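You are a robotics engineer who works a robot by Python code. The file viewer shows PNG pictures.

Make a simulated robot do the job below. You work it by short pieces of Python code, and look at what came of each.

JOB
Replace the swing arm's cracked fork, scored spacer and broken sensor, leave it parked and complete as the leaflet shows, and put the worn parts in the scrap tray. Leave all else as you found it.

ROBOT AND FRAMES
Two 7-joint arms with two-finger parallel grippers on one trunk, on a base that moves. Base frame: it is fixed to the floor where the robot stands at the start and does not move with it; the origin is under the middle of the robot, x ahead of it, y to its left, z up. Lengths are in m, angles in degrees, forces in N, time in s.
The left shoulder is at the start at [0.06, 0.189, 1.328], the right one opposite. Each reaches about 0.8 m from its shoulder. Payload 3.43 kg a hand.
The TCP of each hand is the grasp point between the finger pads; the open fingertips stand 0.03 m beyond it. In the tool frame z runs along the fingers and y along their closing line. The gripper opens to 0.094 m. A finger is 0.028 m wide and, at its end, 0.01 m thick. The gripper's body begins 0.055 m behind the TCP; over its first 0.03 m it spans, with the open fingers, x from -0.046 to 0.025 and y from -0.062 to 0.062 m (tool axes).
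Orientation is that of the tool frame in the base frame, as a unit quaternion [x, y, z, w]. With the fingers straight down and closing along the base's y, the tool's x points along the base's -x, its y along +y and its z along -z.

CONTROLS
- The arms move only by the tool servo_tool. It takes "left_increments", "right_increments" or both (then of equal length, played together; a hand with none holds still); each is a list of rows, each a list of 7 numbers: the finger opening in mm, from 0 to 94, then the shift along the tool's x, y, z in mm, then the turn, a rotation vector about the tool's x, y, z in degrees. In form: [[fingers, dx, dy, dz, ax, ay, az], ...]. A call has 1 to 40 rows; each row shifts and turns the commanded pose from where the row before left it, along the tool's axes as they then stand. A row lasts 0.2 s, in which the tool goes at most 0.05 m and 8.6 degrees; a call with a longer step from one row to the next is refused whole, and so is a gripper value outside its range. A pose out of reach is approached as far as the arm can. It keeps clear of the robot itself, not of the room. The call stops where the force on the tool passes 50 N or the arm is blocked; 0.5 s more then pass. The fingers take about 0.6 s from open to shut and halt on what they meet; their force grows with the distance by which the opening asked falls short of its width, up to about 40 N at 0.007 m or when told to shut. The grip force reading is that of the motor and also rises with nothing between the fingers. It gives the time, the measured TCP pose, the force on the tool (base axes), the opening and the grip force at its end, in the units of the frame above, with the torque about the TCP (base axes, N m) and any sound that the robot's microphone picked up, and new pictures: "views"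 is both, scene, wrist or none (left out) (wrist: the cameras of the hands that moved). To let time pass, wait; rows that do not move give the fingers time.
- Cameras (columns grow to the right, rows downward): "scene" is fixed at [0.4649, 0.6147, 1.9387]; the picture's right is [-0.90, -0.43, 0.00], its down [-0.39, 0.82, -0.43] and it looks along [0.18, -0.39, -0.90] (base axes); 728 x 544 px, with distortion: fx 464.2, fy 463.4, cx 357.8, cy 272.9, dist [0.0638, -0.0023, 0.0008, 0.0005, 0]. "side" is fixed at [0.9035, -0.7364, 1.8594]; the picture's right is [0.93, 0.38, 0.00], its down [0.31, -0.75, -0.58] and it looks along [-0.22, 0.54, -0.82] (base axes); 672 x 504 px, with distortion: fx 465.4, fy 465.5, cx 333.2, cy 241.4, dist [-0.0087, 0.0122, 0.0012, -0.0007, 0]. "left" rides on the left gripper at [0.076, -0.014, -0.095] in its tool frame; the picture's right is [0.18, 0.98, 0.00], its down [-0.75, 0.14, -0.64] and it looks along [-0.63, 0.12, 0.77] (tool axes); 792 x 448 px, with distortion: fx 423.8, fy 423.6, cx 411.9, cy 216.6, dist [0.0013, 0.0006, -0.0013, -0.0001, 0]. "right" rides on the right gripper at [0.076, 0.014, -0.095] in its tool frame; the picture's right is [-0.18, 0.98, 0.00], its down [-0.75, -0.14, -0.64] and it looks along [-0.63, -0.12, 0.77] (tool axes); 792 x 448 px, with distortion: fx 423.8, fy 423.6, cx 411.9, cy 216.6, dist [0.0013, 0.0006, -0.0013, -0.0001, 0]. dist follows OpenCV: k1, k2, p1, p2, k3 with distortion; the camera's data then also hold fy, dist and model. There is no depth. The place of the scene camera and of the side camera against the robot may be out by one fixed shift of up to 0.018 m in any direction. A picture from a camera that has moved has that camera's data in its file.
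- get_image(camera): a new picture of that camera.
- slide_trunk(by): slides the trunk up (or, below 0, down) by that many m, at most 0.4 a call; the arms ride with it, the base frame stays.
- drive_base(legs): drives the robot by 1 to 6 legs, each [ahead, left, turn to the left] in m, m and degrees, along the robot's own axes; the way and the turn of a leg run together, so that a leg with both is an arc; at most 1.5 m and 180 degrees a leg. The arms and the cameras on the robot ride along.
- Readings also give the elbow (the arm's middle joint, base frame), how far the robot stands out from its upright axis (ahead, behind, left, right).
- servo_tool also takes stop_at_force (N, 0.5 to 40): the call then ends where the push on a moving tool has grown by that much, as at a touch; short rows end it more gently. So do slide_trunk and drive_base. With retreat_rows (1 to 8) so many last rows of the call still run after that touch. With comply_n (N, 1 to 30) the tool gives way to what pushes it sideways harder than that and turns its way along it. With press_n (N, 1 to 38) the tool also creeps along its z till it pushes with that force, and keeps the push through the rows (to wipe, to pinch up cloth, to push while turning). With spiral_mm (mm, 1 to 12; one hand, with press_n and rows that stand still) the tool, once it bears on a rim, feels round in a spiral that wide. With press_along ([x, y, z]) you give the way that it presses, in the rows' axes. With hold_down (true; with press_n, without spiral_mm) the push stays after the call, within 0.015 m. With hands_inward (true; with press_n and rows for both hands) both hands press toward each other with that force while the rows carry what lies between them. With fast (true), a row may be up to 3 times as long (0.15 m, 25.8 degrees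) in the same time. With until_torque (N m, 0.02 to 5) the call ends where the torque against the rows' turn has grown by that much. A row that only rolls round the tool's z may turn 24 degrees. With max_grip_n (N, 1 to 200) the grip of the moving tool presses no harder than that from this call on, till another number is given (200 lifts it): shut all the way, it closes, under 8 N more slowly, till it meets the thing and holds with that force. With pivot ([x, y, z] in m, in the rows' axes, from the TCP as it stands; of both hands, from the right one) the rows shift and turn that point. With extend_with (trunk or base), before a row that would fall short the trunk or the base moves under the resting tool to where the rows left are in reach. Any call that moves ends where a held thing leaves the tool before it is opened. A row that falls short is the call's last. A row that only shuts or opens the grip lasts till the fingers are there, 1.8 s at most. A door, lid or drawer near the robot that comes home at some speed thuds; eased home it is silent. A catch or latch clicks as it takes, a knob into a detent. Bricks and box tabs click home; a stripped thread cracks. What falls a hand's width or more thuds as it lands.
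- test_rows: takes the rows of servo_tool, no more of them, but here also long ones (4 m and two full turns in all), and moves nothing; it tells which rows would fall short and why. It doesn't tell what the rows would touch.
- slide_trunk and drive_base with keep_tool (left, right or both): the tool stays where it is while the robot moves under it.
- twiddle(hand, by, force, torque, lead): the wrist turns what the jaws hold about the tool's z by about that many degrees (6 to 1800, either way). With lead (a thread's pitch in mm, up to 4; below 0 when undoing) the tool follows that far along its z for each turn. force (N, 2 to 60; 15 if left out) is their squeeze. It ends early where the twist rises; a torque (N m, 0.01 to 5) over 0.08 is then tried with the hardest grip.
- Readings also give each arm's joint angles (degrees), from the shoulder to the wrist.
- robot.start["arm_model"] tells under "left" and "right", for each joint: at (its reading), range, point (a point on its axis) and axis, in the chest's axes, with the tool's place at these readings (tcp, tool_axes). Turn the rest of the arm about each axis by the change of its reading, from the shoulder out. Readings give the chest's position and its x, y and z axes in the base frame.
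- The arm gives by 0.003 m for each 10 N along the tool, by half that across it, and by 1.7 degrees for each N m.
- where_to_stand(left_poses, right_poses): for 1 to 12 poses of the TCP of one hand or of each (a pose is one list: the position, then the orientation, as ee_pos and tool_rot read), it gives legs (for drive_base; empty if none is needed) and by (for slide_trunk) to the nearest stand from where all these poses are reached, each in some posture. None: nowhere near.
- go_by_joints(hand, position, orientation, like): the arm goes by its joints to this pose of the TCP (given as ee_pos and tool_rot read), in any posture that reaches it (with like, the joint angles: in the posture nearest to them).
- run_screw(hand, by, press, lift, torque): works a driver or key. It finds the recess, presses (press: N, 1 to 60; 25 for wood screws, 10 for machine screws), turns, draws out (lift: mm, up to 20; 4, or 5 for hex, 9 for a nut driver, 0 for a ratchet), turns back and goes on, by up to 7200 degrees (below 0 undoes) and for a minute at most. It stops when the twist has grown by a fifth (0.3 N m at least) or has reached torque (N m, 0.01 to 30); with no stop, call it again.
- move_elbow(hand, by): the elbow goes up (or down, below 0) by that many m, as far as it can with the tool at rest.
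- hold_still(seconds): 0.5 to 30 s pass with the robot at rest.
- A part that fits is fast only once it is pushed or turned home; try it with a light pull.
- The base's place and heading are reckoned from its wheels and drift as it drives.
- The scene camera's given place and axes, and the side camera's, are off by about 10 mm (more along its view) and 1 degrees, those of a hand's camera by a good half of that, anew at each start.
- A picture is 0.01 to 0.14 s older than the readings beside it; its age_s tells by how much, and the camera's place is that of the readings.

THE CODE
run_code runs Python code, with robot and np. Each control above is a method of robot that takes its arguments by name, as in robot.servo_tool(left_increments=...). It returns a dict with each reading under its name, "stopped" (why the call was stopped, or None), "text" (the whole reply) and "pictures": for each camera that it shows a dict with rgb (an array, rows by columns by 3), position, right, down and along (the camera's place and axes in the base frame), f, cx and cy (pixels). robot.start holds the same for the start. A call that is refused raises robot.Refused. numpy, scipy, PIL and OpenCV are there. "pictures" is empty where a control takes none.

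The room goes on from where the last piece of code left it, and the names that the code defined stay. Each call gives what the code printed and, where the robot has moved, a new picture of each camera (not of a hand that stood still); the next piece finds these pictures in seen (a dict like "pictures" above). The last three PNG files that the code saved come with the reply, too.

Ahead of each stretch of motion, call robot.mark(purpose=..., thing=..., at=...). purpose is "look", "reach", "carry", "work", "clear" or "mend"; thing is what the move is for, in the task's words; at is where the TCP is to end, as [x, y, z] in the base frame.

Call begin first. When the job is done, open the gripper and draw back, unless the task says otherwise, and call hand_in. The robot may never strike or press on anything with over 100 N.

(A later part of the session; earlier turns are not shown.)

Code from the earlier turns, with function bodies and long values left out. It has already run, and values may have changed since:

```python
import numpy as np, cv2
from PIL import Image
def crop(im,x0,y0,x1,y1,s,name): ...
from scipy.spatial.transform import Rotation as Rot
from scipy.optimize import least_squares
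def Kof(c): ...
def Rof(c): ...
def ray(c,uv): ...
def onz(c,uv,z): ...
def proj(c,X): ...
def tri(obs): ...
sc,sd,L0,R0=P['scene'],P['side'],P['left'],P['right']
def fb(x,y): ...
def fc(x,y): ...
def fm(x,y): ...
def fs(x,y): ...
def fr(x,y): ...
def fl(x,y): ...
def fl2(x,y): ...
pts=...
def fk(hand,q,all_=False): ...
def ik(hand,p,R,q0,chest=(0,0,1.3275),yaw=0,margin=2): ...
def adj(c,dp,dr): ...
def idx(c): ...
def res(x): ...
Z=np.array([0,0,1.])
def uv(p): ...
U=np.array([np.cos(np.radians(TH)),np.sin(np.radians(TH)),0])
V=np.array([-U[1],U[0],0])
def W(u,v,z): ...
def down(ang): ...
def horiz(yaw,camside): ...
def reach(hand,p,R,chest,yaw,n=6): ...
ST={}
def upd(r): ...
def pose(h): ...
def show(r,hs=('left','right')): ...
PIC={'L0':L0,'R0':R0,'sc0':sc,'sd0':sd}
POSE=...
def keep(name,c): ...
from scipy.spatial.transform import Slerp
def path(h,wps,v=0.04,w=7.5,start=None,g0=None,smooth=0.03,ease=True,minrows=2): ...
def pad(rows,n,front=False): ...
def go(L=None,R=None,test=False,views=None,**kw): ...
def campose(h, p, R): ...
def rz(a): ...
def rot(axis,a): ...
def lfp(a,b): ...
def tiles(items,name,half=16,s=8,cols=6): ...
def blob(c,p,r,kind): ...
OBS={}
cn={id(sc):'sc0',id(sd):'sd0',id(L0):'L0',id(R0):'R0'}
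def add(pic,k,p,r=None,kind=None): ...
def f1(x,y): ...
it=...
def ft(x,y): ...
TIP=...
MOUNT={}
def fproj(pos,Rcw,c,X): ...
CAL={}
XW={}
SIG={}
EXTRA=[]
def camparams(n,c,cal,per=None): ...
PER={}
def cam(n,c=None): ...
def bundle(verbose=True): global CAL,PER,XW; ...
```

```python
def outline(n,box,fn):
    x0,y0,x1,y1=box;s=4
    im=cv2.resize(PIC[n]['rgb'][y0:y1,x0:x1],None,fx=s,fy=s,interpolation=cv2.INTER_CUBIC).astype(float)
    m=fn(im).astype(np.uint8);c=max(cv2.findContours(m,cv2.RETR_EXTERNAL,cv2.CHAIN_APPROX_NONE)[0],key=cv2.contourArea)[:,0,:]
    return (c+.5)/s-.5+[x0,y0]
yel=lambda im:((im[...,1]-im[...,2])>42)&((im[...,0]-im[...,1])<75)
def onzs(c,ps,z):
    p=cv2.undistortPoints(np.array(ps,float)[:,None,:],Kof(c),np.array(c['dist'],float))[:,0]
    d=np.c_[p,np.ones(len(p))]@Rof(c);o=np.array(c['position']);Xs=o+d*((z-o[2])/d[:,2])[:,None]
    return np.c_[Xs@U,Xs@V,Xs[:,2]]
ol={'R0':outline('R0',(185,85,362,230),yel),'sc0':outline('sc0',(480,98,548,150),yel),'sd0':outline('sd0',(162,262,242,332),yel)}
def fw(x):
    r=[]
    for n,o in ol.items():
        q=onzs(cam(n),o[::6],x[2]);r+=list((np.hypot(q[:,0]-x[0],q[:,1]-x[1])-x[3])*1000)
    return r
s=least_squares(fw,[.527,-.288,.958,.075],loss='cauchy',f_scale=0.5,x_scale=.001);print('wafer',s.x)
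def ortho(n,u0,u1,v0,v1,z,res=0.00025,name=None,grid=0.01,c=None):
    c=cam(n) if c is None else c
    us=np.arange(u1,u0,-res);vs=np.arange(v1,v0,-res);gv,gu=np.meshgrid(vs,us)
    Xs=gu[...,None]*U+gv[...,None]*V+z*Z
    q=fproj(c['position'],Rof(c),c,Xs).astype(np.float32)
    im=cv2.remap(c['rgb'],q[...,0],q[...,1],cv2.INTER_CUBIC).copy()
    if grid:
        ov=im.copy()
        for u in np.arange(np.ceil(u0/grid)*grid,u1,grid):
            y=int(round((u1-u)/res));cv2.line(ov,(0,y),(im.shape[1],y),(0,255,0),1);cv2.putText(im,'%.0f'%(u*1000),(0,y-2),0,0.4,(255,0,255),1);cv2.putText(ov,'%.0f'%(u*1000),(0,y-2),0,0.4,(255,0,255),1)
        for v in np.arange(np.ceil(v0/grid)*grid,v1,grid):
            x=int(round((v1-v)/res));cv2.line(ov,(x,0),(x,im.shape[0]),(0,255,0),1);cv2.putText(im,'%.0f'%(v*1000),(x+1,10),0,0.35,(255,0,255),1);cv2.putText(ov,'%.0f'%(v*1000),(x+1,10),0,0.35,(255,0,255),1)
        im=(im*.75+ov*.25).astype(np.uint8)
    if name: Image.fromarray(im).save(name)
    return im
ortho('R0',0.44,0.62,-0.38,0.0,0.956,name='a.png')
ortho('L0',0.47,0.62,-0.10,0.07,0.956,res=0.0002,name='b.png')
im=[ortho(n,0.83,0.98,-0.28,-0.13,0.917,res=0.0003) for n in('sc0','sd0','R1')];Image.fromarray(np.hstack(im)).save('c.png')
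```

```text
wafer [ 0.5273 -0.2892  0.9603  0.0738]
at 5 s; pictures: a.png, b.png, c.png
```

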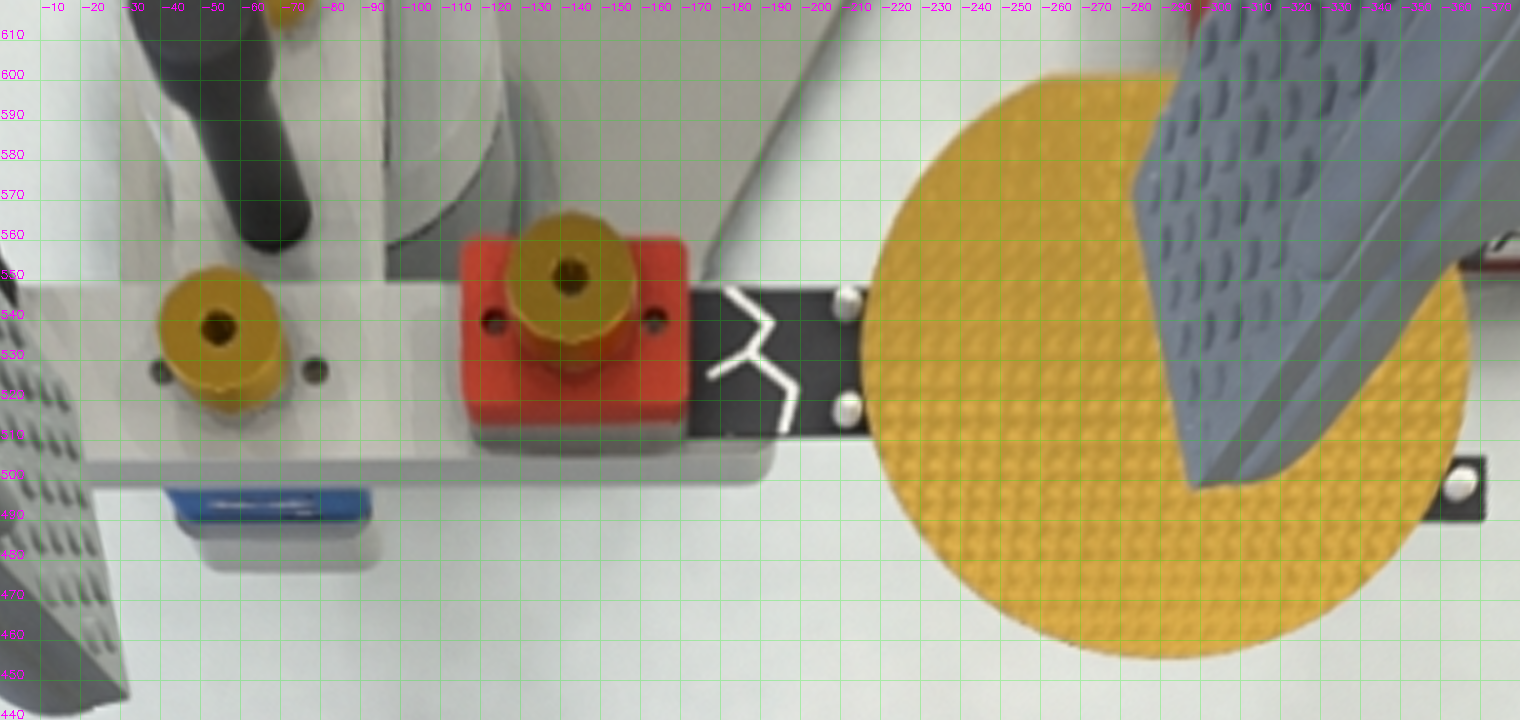

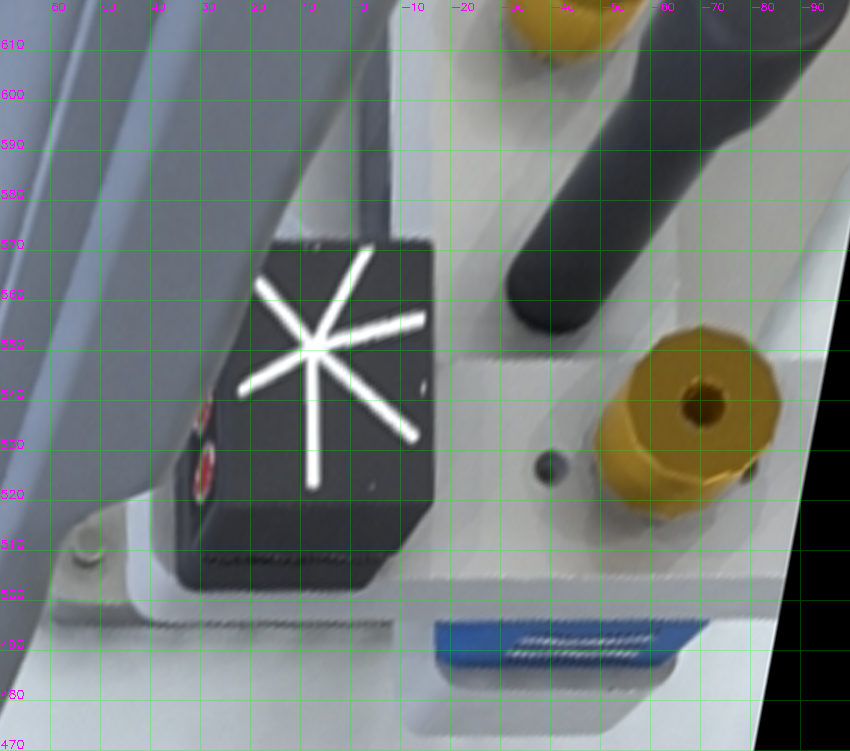

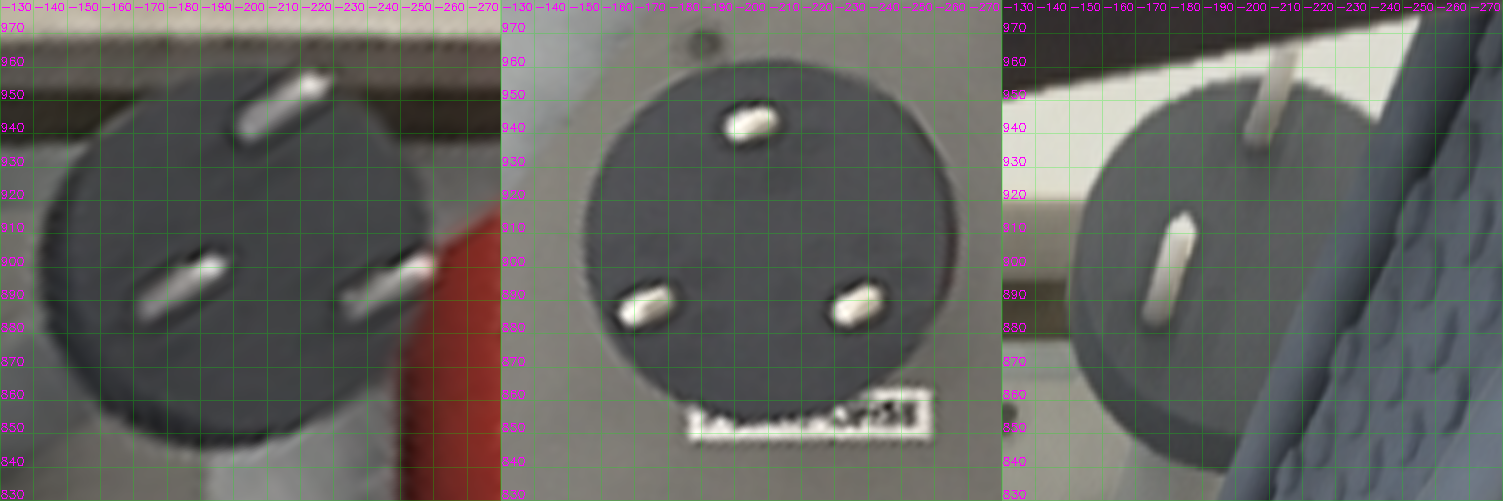

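```python
import time
a,b=uv(XW['sp_a']),uv(XW['sp_b']);ang=np.degrees(np.arctan2(b[1]-a[1],b[0]-a[0]));c=(a+b)/2;print(ang,c)
Rg=down(180+ang);tg=W(c[0],c[1],0.8405)
rows=path('left',[(tg+Z*0.05,Rg,56),(tg,None,54)],v=0.03,w=6.5,smooth=0.02)
go(L=rows,test=True)
robot.mark(purpose='reach',thing='new spacer',at=tg.tolist())
r=go(L=rows,views='wrist');keep('L3',r['pictures']['left'])
```

```text
13.368558420907826 [0.708  0.4607 0.823 ]
9 rows: every row is in reach
t 8.4 stopped: None
  left uvz [0.7079 0.4618 0.8398] x [-0.972 -0.235 -0.004] z [ 0.005 -0.003 -1.   ] F [0.4, 0.3, 0.6] T [0.01, 0.01, 0.0] w 0.055 gf 0.1 q [6.9, 86.2, 10.2, 45.2, 0.5, 38.0, -4.9]
  | left joints allow a turn about the tool's z of: [160.0, -170.0]
at 8 s; pictures: scene, left, side
```

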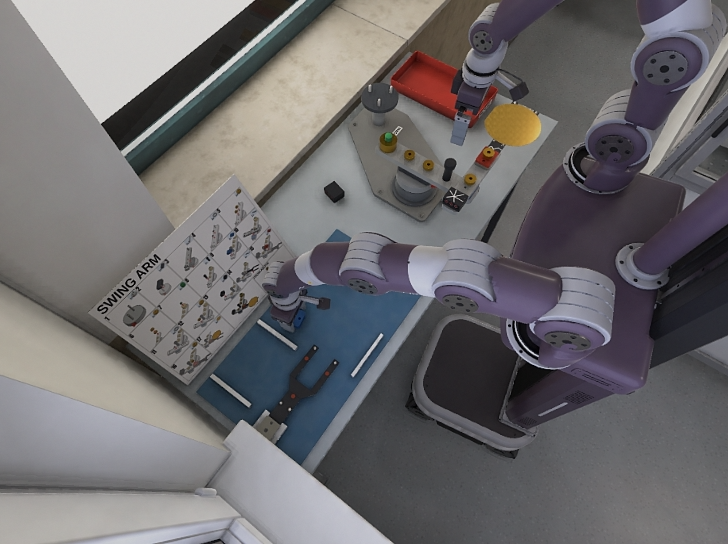

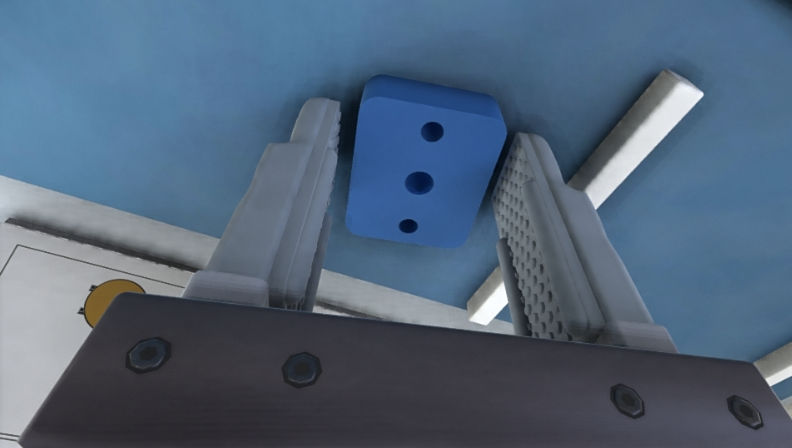

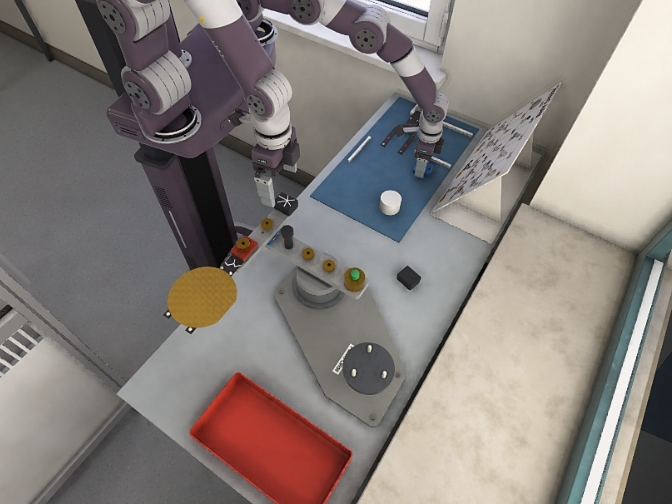

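```python
for k in('sp_a','spacer','sp_b'): print(k,proj(cam('L3'),XW[k]))
it=[add('L3','sp_a',(432,131),16,'darkb'),add('L3','spacer',(419,183),19,'darkb'),add('L3','sp_b',(408,226),14,'darkb')];print([i[2] for i in it])
tiles(it,'a.png',half=24,s=6,cols=3)
def grip(h,g,n=1,**kw):
    rows=[[g,0,0,0,0,0,0]]*n
    return go(**{('L' if h=='left' else 'R'):rows},**kw)
r=grip('left',0,max_grip_n=20,views='wrist');keep('L4',r['pictures']['left'])
```

```text
sp_a [431.2591 123.2306]
spacer [418.7319 175.3764]
sp_b [407.4237 219.715 ]
[array([432.0812, 131.2595]), array([418.9832, 182.3609]), array([407.9363, 225.7106])]
t 9.5 stopped: None
  left uvz [0.7076 0.4621 0.8396] x [-0.972 -0.235  0.   ] z [ 0.001 -0.006 -1.   ] F [-0.1, -0.2, 0.3] T [-0.04, 0.0, 0.0] w 0.0434 gf 19.5 q [6.9, 86.5, 10.0, 45.0, 0.5, 38.4, -4.9]
  | left joints allow a turn about the tool's z of: [160.0, -170.0]
at 10 s; pictures: scene, left, side, a.png
```

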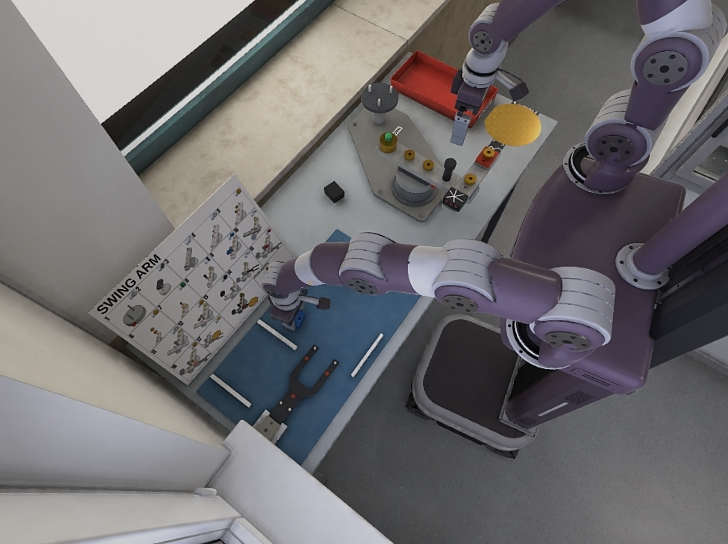

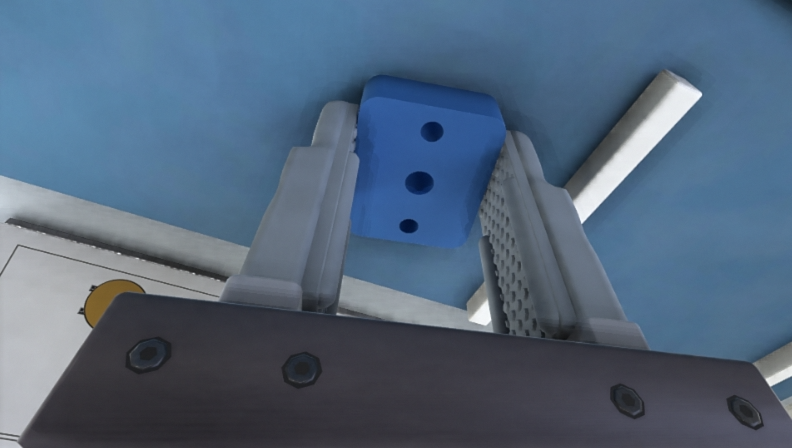

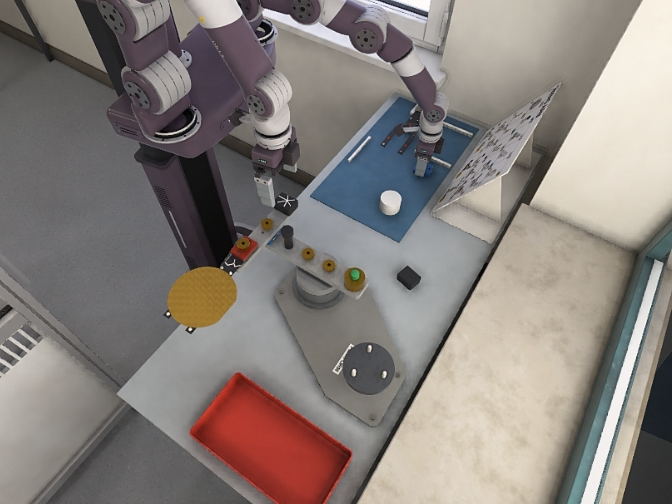

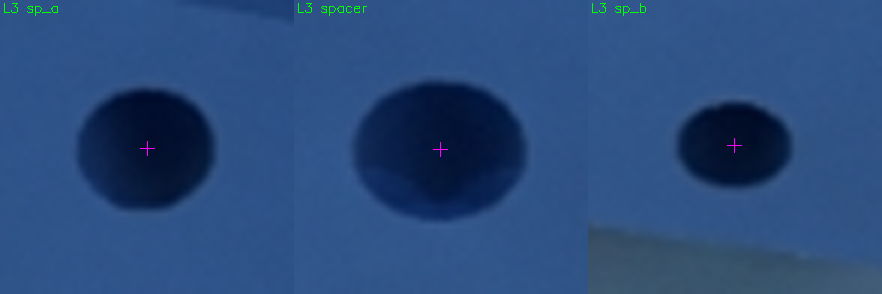

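```python
add('L3','spacer',(419,182.6))
bundle();print({n:(PER[n][:3]*1000,np.degrees(PER[n][3:])) for n in PER})
```

```text
L [-2.4187 -1.8035  0.2359] [ 0.6636 -0.0007 -0.0136]
R [-1.4137  2.1433  0.9268] [-0.0917 -0.3203 -0.1858]
sc [-15.1714   5.1634  -1.2109] [-0.2875  0.2033 -0.8412]
sd [6.1453 5.5901 5.9028] [ 0.259  -0.2544  0.3374]
odo [-2.0669 -1.9711  0.5803] []
tip [14.2341 49.5133 29.9812] []
rms 0.45350279023964635
nutFork [ 0.5281 -0.1443  0.9884] 3 
nutCross [ 0.5276 -0.0594  0.9713] 4 
nutA [ 0.6478 -0.059   0.9414] 5 
nutB [ 0.7077 -0.0589  0.9415] 5 
knob [ 0.5891 -0.0591  0.9887] 5 
star [0.5306 0.0186 0.9802] 3 
green [ 0.7775 -0.0586  0.9665] 3 
pin1 [ 0.8905 -0.1769  0.9356] 3 
pin2 [ 0.8909 -0.2395  0.9349] 2 
pin3 [ 0.9445 -0.2076  0.9349] 2 
white [0.6963 0.2767 0.8467] 4 
spacer [0.7097 0.4618 0.8237] 5 
mat1 [0.7814 0.183  0.8072] 3 
mat2 [0.477  0.182  0.8046] 3 
mat3 [0.7788 0.7402 0.8077] 2 
mat4 [0.4744 0.7413 0.8049] 2 
forkhole [0.5813 0.71   0.8297] 3 
forkhole2 [0.5819 0.6914 0.8284] 3 
ft1 [0.6149 0.4933 0.8121] 3 
ft2 [0.5509 0.4929 0.8119] 3 
fr0 [0.5821 0.6159 0.8178] 3 
lf_tl [0.9563 0.7414 1.0655] 2 
lf_tr [0.9578 0.3211 1.0652] 2 
lf_br [0.8054 0.3223 0.8081] 4 {'sc0': [-0.5, -1.6], 'sd0': [-1.5, 0.6]}
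oldtip [ 0.4971 -0.3627  0.9599] 3 
oldtip2 [ 0.561  -0.3624  0.9597] 2 
oldp1 [ 0.5156 -0.2112  0.9599] 3 
oldp2 [ 0.5411 -0.211   0.9602] 3 
screw1 [0.7504 0.011  0.8142] 3 
screw2 [ 0.9616 -0.1532  0.8153] 3 
sp_a [0.6912 0.4574 0.8237] 5 
sp_b [0.7283 0.4661 0.8237] 5 
fr1 [0.6145 0.526  0.8129] 3 
fr2 [0.5507 0.5258 0.8128] 3 
{'L0': (array([ 0.074 , -0.0539,  0.0286]), array([0.0212, 0.0166, 0.0221])), 'L1': (array([-0.007 ,  0.0587, -0.0097]), array([-0.0014, -0.0156, -0.0474])), 'L3': (array([-0.0704, -0.0148, -0.0429]), array([-0.0074, -0.0004,  0.0005])), 'R0': (array([-0.0793,  0.049 , -0.0514]), array([-0.0477, -0.0092,  0.01  ])), 'R1': (array([ 0.0867, -0.0452,  0.0731]), array([ 0.0437,  0.004 , -0.0072]))}
at 10 s; pictures: none, as the robot has not moved
```

```python
p,R=pose('left');tg=W(0.59,0.14,0.8385);Rt=down(120)
rows=path('left',[(p+Z*0.06,None,None),(tg+Z*0.06,Rt,None),(tg,None,None)],v=0.04,w=7.5,smooth=0.025)
go(L=rows,test=True)
robot.mark(purpose='carry',thing='new spacer',at=tg.tolist())
r=go(L=rows,views='wrist')
```

```text
15 rows: every row is in reach
t 13.1 stopped: None
  left uvz [0.5883 0.1373 0.8382] x [-0.501  0.865  0.   ] z [-0.003 -0.001 -1.   ] F [-0.6, 0.5, -1.0] T [-0.01, 0.0, 0.03] w 0.0434 gf 18.9 q [-35.7, 65.6, 28.7, 71.5, 0.0, 14.1, -35.5]
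  | left joints allow a turn about the tool's z of: [130.0, -200.0]
at 13 s; pictures: scene, left, side
```

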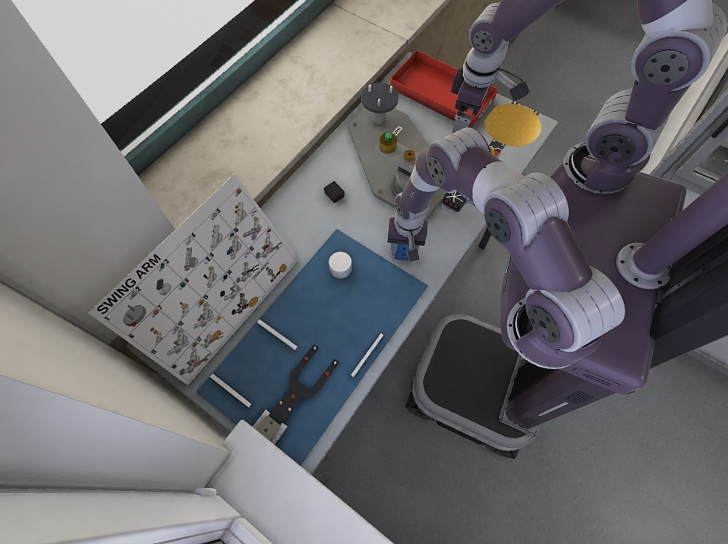

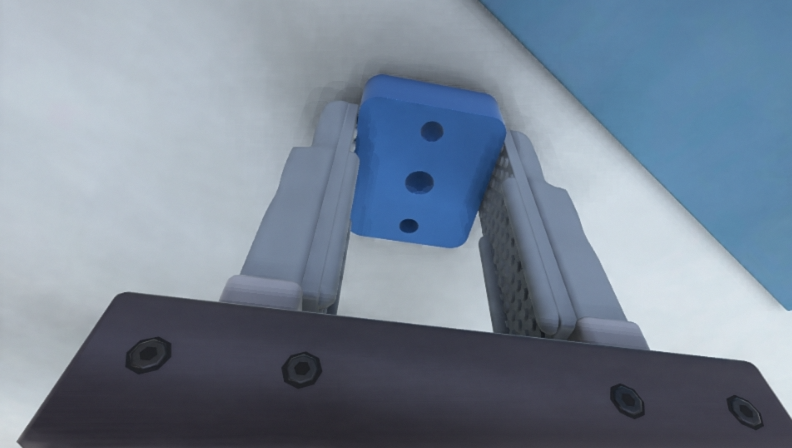

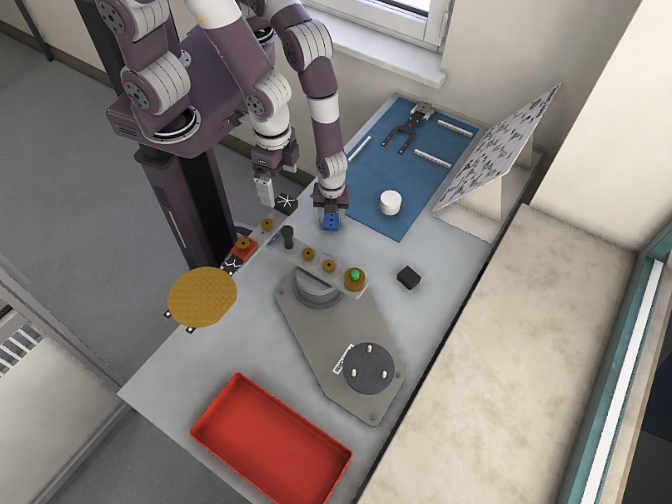

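```python
r=upd(robot.get_image(camera='left'));print(r.keys());show(r,['left'])
r=go(L=[[0,0,0,1.0,0,0,0]]*4,stop_at_force=3)
```

```text
dict_keys(['stopped', 'text', 'taken', 'pictures'])
t None stopped: None
  | taken
t 14.6 stopped: stopped in row 4 (left hand): the force on the tool changed by as much as was asked; the commanded pose now lies on the row's line, as far along as the tool got
  left uvz [0.5884 0.139  0.8357] x [-0.501  0.865  0.   ] z [-0.003 -0.001 -1.   ] F [1.0, -0.2, 0.0] T [0.04, 0.02, -0.01] w 0.0434 gf 19.7 q [-35.5, 66.0, 28.7, 71.1, 0.1, 14.0, -35.8]
  | left joints allow a turn about the tool's z of: [130.0, -200.0]
  | stopped in row 4 (left hand): the force on the tool changed by as much as was asked; the commanded pose now lies on the row's line, as far along as the tool got
at 15 s; pictures: scene, side
```

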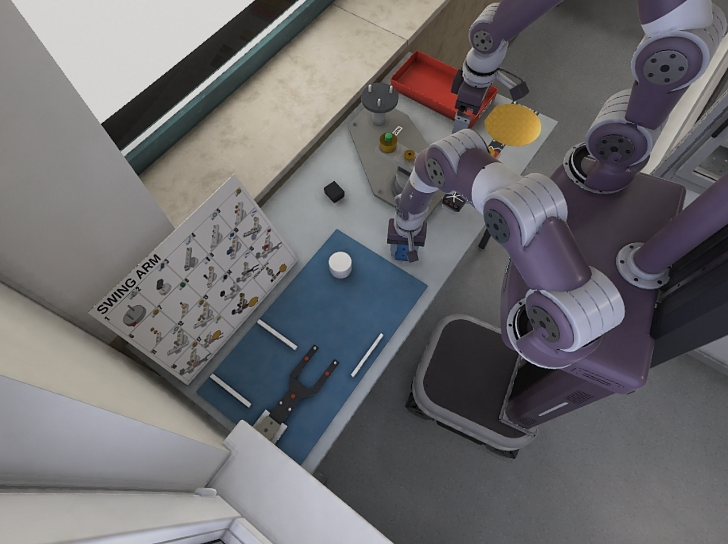

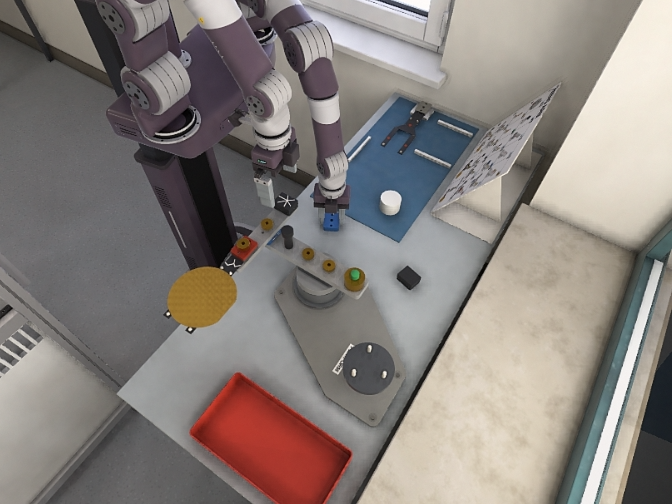

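```python
p,R=pose('left');tg=W(0.55,0.125,1.06)
rows=[[56,0,0,0,0,0,0]]+path('left',[(p+Z*0.06,None,56),(tg,down(95),50)],g0=56)
robot.mark(purpose='clear',thing='new spacer',at=tg.tolist())
r=go(L=rows,views='wrist');keep('L5',r['pictures']['left'])
Rw=horiz(0,-1)
pre=W(0.395,-0.2892,0.9595)
p,R=pose('right')
mid=W(0.44,-0.28,1.07);Rm=Slerp([0,1],Rot.from_matrix([R,Rw]))(0.7).as_matrix()
rowsR=path('right',[(mid,Rm,50),(pre,Rw,30)],v=0.04,w=7.5,smooth=0.04)
go(R=rowsR,test=True)
def chestpose(): return np.array(ST['chest position']),0
def sim(h,rows,every=2):
    p,R=pose(h);q=np.array(ST[h+'_joint angles']);ch=np.array(ST['chest position'])
    for i,w in enumerate(rows):
        p=p+R@np.array(w[1:4])/1000;R=R@Rot.from_rotvec(np.radians(w[4:])).as_matrix()
        q,e,a=ik(h,p,R,q,ch,0)
        if i%every==0 or i==len(rows)-1:
            pp=fk(h,q,True)[2]+ch;print(i,'tcp',np.round(uv(p),3),'wrist',np.round(uv(pp[5]),3),'elbow',np.round(uv(pp[3]),3),np.round(q),round(e,1))
sim('right',rowsR)
```

```text
t 17.6 stopped: None
  left uvz [0.5472 0.1241 1.062 ] x [-0.086  0.996 -0.001] z [ 0.01 -0.   -1.  ] F [0.2, 0.0, 0.6] T [0.04, 0.0, -0.01] w 0.0503 gf 0.0 q [-40.4, 24.9, 27.4, 100.5, -0.7, 26.7, -55.2]
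  | left joints allow a turn about the tool's z of: [110.0, -220.0]
17 rows: right hand would fall short: row 6, 7, 8, 9, 10, 11, 12, 13, 14, 15, 16, 17 (row 6: joint 2, 5 at its end (1 is at the shoulder); short by 0.011 m and 3.0 degrees; another posture of the arm reaches the last pose; with extend_with the robot looks for a place from which the rows are in reach)
0 tcp [ 0.574 -0.063  1.152] wrist [ 0.565 -0.056  1.357] elbow [ 0.394 -0.063  1.569] [  9.   2.  22. 125.  -4.  29.  -7.] 0.0
2 tcp [ 0.548 -0.105  1.136] wrist [ 0.503 -0.074  1.334] elbow [ 0.353 -0.069  1.561] [ 13. -15.  40. 129. -33.  15.   8.] 0.0
4 tcp [ 0.522 -0.147  1.12 ] wrist [ 0.439 -0.099  1.302] elbow [ 0.351 -0.079  1.559] [  24.  -16.   42.  142. -150.   17.  107.] 0.0
6 tcp [ 0.496 -0.189  1.104] wrist [ 0.396 -0.099  1.263] elbow [ 0.373 -0.091  1.535] [  29.  -16.   54.  144. -162.   42.  109.] 13.0
8 tcp [ 0.47  -0.231  1.089] wrist [ 0.385 -0.104  1.237] elbow [ 0.386 -0.105  1.51 ] [  34.  -16.   65.  139. -162.   53.  100.] 35.6
10 tcp [ 0.445 -0.27   1.07 ] wrist [ 0.394 -0.122  1.219] elbow [ 0.388 -0.119  1.492] [  40.  -16.   72.  130. -162.   53.   90.] 60.0
12 tcp [ 0.424 -0.283  1.031] wrist [ 0.402 -0.131  1.173] elbow [ 0.396 -0.128  1.446] [  42.  -16.   89.  113. -162.   53.   82.] 81.1
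14 tcp [ 0.405 -0.287  0.983] wrist [ 0.398 -0.126  1.161] elbow [ 0.398 -0.126  1.433] [  41.  -16.   93.  110. -162.   53.   76.] 105.9
16 tcp [ 0.395 -0.289  0.96 ] wrist [ 0.395 -0.122  1.161] elbow [ 0.399 -0.124  1.433] [  40.  -16.   93.  111. -162.   53.   72.] 123.5
at 18 s; pictures: scene, left, side
```

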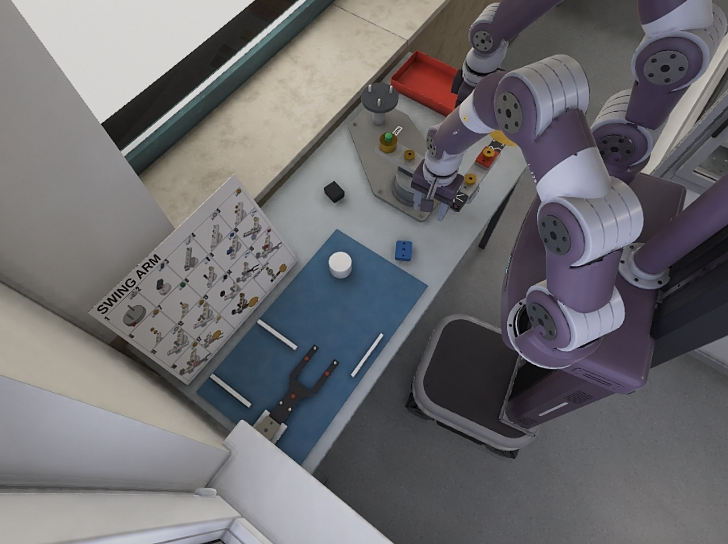

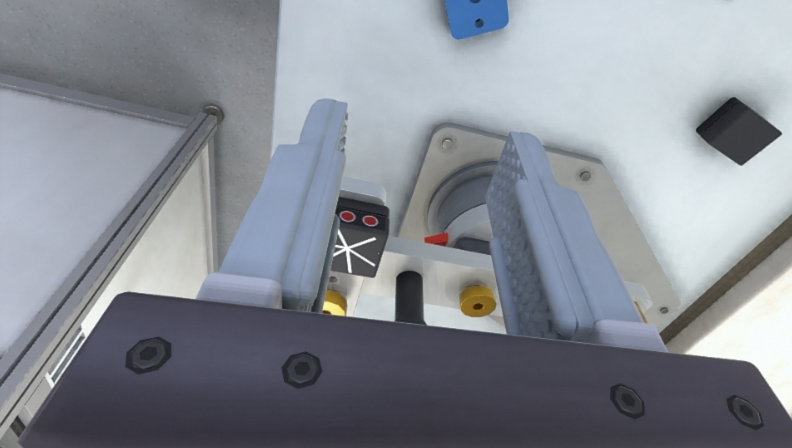

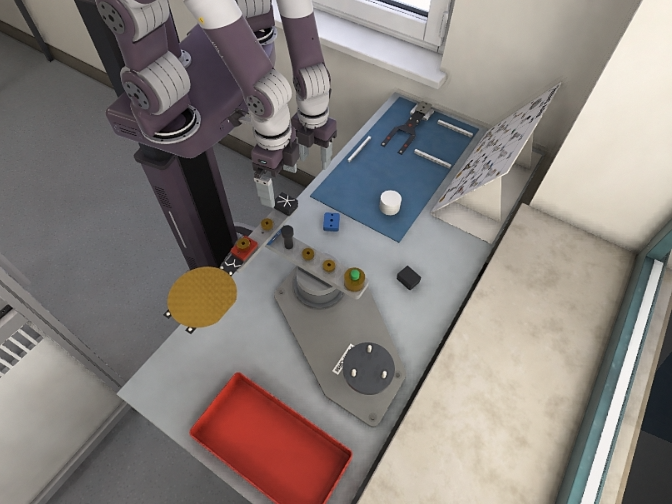

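```python
def jpath(h,qs,gs=None,n=40):
    ch=np.array(ST['chest position']);qs=np.array(qs,float);out=[]
    t=np.linspace(0,1,len(qs))
    from scipy.interpolate import PchipInterpolator
    f=PchipInterpolator(t,qs)
    p0,R0_=pose(h);pm,Rm=fk(h,qs[0]);dp=p0-(pm+ch)
    for s in np.linspace(0,1,n+1)[1:]:
        p,R=fk(h,f(s));out.append((p+ch+dp*(1-s),R,None if gs is None else float(np.interp(s,np.linspace(0,1,len(gs)),gs))))
    return out
ch=np.array(ST['chest position'])
pre=W(0.395,-0.2892,0.9595)
qg,e,a=ik('right',pre,Rw,np.array([105,70,40,85,-105,-83,-108.]),ch,0);print(qg,e,a)
q0=np.array(ST['right_joint angles'])
qm=(q0+qg)/2; qm[4]=-25;qm[5]=-35;qm[0]=65
wp=jpath('right',[q0,qm,qg],[94,30])
wp[-1]=(pre,Rw,30)
rowsR=path('right',wp,v=0.042,w=7.8,smooth=0.01)
go(R=rowsR,test=True);sim('right',rowsR)
```

```text
[ 126.4707   73.8158   38.9993   82.7372 -114.5344  -83.336  -104.1064] 6.742387638526295e-05 6.833887451642657e-06
22 rows: every row is in reach
0 tcp [ 0.596 -0.066  1.149] wrist [ 0.587 -0.066  1.353] elbow [ 0.412 -0.066  1.563] [ 11.   5.  21. 121.  -0.  30. -11.] 0.0
2 tcp [ 0.64  -0.127  1.123] wrist [ 0.599 -0.118  1.323] elbow [ 0.442 -0.091  1.545] [ 21.  11.  24. 117.  -2.  16. -19.] 0.0
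4 tcp [ 0.665 -0.198  1.098] wrist [ 0.598 -0.173  1.29 ] elbow [ 0.464 -0.126  1.523] [ 31.  16.  27. 113.  -6.   4. -27.] 0.0
6 tcp [ 0.67  -0.274  1.074] wrist [ 0.583 -0.231  1.254] elbow [ 0.473 -0.168  1.496] [ 41.  21.  31. 107. -11.  -8. -36.] 0.0
8 tcp [ 0.653 -0.348  1.048] wrist [ 0.55  -0.287  1.214] elbow [ 0.468 -0.216  1.465] [ 52.  27.  35. 102. -17. -20. -45.] 0.0
10 tcp [ 0.615 -0.411  1.02 ] wrist [ 0.498 -0.335  1.17 ] elbow [ 0.445 -0.266  1.428] [ 64.  34.  38.  97. -26. -33. -54.] 0.0
12 tcp [ 0.556 -0.453  0.987] wrist [ 0.423 -0.369  1.117] elbow [ 0.399 -0.313  1.383] [ 78.  42.  41.  91. -38. -46. -65.] 0.0
14 tcp [ 0.499 -0.448  0.959] wrist [ 0.34  -0.376  1.066] elbow [ 0.335 -0.341  1.336] [ 93.  50.  44.  86. -57. -58. -76.] 0.0
16 tcp [ 0.457 -0.408  0.946] wrist [ 0.274 -0.358  1.024] elbow [ 0.275 -0.346  1.296] [105.  57.  46.  82. -77. -69. -85.] 0.0
18 tcp [ 0.424 -0.352  0.948] wrist [ 0.225 -0.327  0.989] elbow [ 0.222 -0.335  1.262] [116.  63.  47.  78. -96. -77. -94.] 0.0
20 tcp [ 0.399 -0.299  0.957] wrist [ 0.194 -0.295  0.964] elbow [ 0.184 -0.317  1.235] [ 125.   68.   48.   76. -112.  -83. -101.] 0.0
21 tcp [ 0.395 -0.289  0.96 ] wrist [ 0.19  -0.289  0.959] elbow [ 0.178 -0.313  1.231] [ 126.   69.   48.   75. -115.  -84. -102.] 0.0
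at 18 s; pictures: scene, side
```

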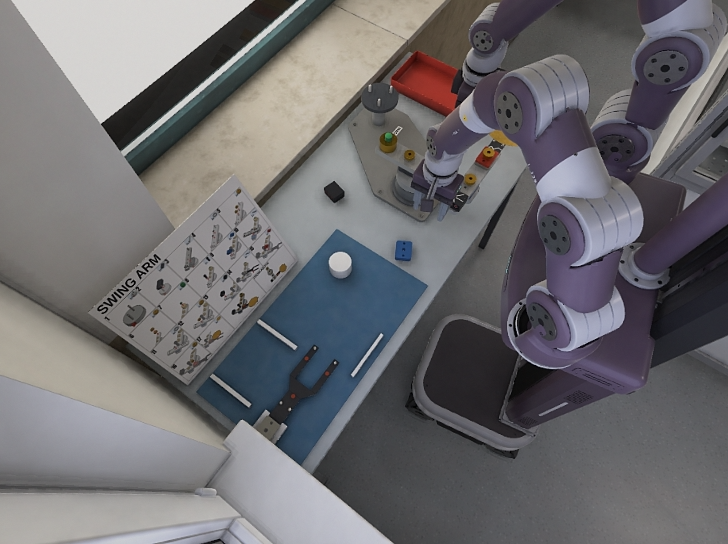

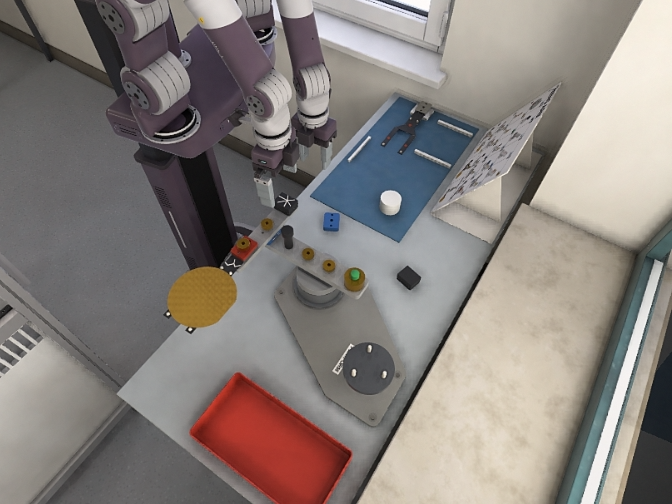

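```python
WC=W(0.5275,-0.2893,0.9595);Rw=horiz(5,-1)
pre=WC-Rw[:,2]*(0.075+0.03+0.015)
qg,e,a=ik('right',pre,Rw,qg,ch,0);print(qg,uv(pre))
qm=(q0+qg)/2; qm[4]=-28;qm[5]=-33;qm[0]=62
wp=jpath('right',[q0,qm,qg],[94,30])
from scipy.interpolate import PchipInterpolator
f=PchipInterpolator([0,.25,.5,.75,.9,1],np.array([pose('right')[0],W(0.61,-0.19,1.12),W(0.57,-0.33,1.075),W(0.46,-0.355,1.03),W(0.413,-0.32,0.99),pre]))
wp=[(f((i+1)/len(wp)),w[1],w[2]) for i,w in enumerate(wp)];wp[-1]=(pre,Rw,30)
rowsR=path('right',wp,v=0.042,w=7.8,smooth=0.01)
go(R=rowsR,test=True);sim('right',rowsR)
```

```text
[ 121.1931   74.483    36.7341   80.556  -114.6142  -84.969  -100.6728] [ 0.408  -0.2998  0.9595]
18 rows: every row is in reach
0 tcp [ 0.586 -0.074  1.151] wrist [ 0.572 -0.073  1.356] elbow [ 0.4   -0.069  1.567] [ 12.   3.  22. 124.  -0.  28. -12.] 0.0
2 tcp [ 0.603 -0.153  1.131] wrist [ 0.543 -0.133  1.326] elbow [ 0.405 -0.096  1.558] [ 26.   2.  28. 126.  -8.   7. -21.] 0.0
4 tcp [ 0.611 -0.233  1.109] wrist [ 0.52  -0.189  1.287] elbow [ 0.43 -0.14  1.54] [ 40.  11.  27. 128.  -5. -15. -44.] 0.0
6 tcp [ 0.589 -0.31   1.087] wrist [ 0.477 -0.249  1.247] elbow [ 0.427 -0.199  1.511] [ 56.  17.  32. 124. -20. -31. -53.] 0.0
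8 tcp [ 0.534 -0.339  1.06 ] wrist [ 0.398 -0.268  1.196] elbow [ 0.392 -0.257  1.468] [ 74.  21.  42. 122. -33. -53. -72.] 0.0
10 tcp [ 0.475 -0.352  1.038] wrist [ 0.313 -0.291  1.148] elbow [ 0.314 -0.307  1.42 ] [ 97.  30.  46. 114. -60. -62. -86.] 0.0
12 tcp [ 0.434 -0.345  1.013] wrist [ 0.249 -0.308  1.093] elbow [ 0.245 -0.329  1.365] [112.  43.  46. 103. -84. -68. -93.] 0.0
14 tcp [ 0.412 -0.317  0.986] wrist [ 0.212 -0.308  1.029] elbow [ 0.203 -0.332  1.3  ] [ 120.   57.   45.   91. -103.  -75.  -97.] 0.0
16 tcp [ 0.408 -0.302  0.963] wrist [ 0.204 -0.316  0.97 ] elbow [ 0.197 -0.333  1.242] [ 121.   70.   42.   80. -113.  -84.  -99.] 0.0
17 tcp [ 0.408 -0.3    0.96 ] wrist [ 0.204 -0.318  0.959] elbow [ 0.198 -0.333  1.232] [ 121.   72.   41.   77. -115.  -85. -100.] 0.0
at 18 s; pictures: scene, side
```

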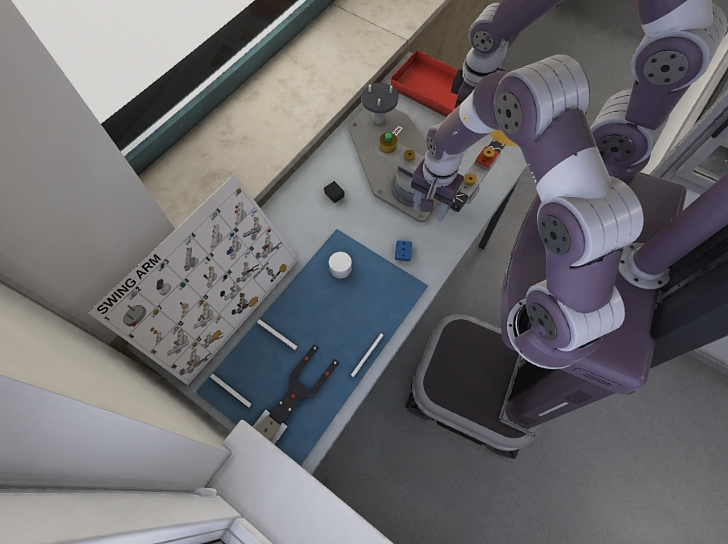

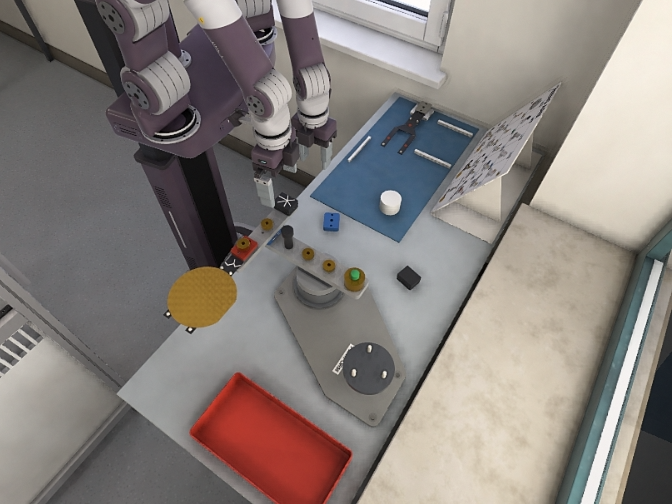

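```python
robot.mark(purpose='reach',thing='wafer',at=pre.tolist())
r=go(R=rowsR,views='wrist');keep('R2',r['pictures']['right'])
im=cv2.resize(PIC['R2']['rgb'],None,fx=2,fy=2,interpolation=cv2.INTER_CUBIC).copy()
for a in np.arange(0,360,10):
    q=proj(cam('R2'),WC+0.075*np.array([np.cos(np.radians(a)),np.sin(np.radians(a)),0]));cv2.circle(im,(int(q[0]*2+1),int(q[1]*2+1)),1,(255,0,0),-1)
Image.fromarray(np.rot90(im,1)).save('a.png')
```

```text
t 22.0 stopped: None
  right uvz [ 0.4068 -0.2997  0.9602] x [ 0.087 -0.996 -0.005] z [0.996 0.087 0.001] F [-0.4, 0.1, -1.4] T [0.01, 0.02, -0.01] w 0.03 gf 0.0 q [121.5, 59.6, 66.4, 56.6, -115.3, -89.0, -92.2]
  | right joints allow a turn about the tool's z of: [270.0, -90.0]
at 22 s; pictures: scene, right, side, a.png
```

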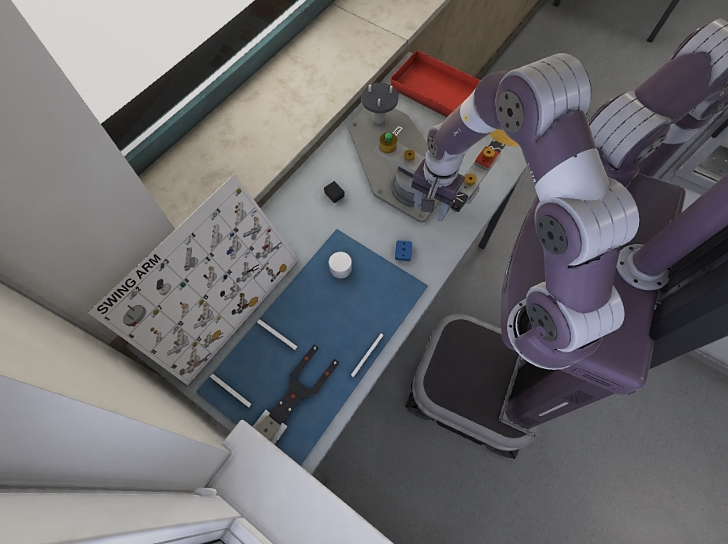

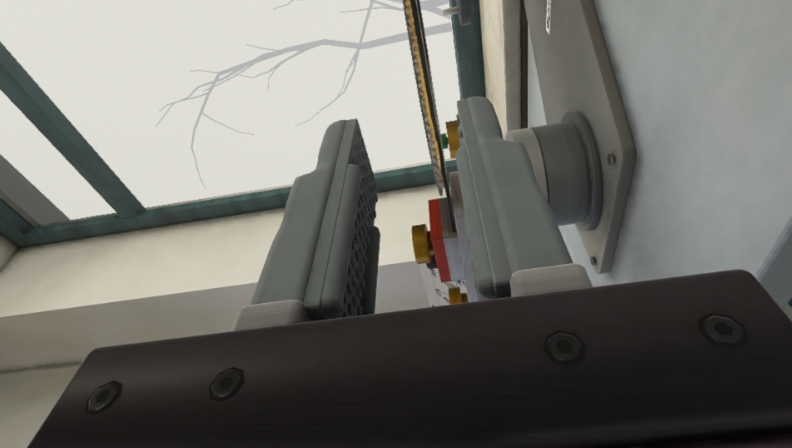

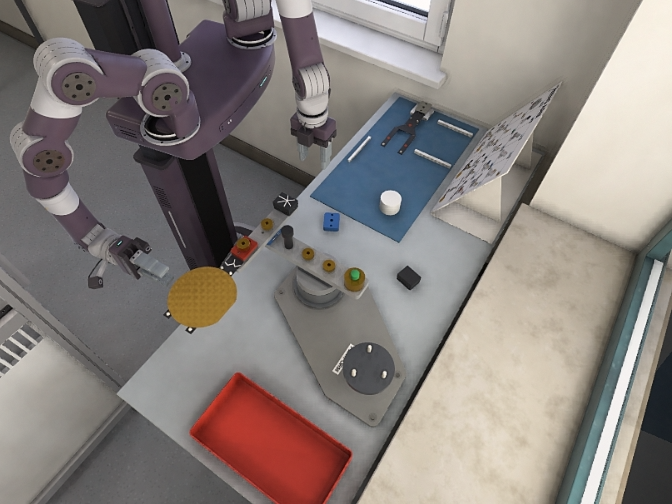

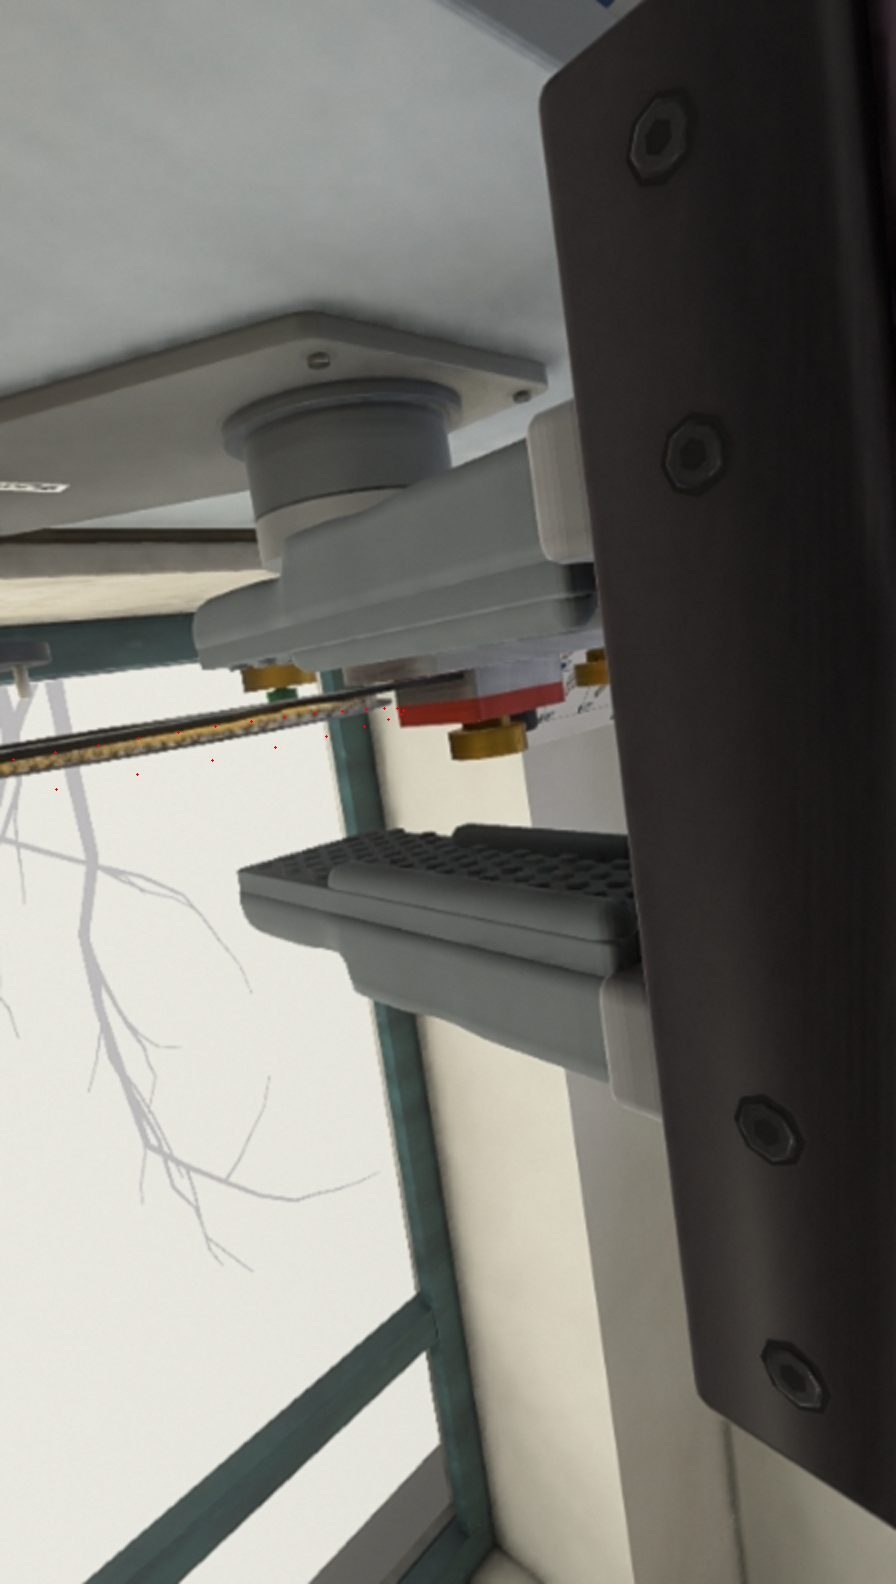

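```python
def zoom(n,x0,y0,x1,y1,s,name=None,marks=(),c=None,gamma=1.0,rotk=0):
    c=cam(n) if c is None else c
    im=c['rgb'][y0:y1,x0:x1]
    if gamma!=1: im=(255*(im/255.)**gamma).astype(np.uint8)
    im=cv2.resize(im,None,fx=s,fy=s,interpolation=cv2.INTER_CUBIC).copy()
    for Xs,col in marks:
        for q in np.atleast_2d(proj(c,Xs)):
            if abs(q).max()<5000: cv2.circle(im,(int((q[0]-x0+.5)*s),int((q[1]-y0+.5)*s)),1,col,-1)
    im=np.rot90(im,rotk)
    if name: Image.fromarray(im).save(name)
    return im
def circ(c,r,n=72): return np.array([c+r*np.array([np.cos(a),np.sin(a),0]) for a in np.linspace(0,2*np.pi,n,endpoint=False)])
zoom('R2',380,0,500,320,5,'a.png',[(circ(W(0.5275,-0.2893,0.956),0.075),(255,0,0)),(circ(XW['nutFork'],0.015,24),(0,255,0)),(circ(XW['nutCross'],0.015,24),(0,255,0)),(np.array([XW['pin2'],XW['pin1'],XW['pin3'],XW['green']]),(255,0,255))],rotk=-1,gamma=0.7)
c=cam('R2');print(uv(c['position']))
```

```text
[ 0.317  -0.3821  0.9469]
at 22 s; pictures: a.png
```

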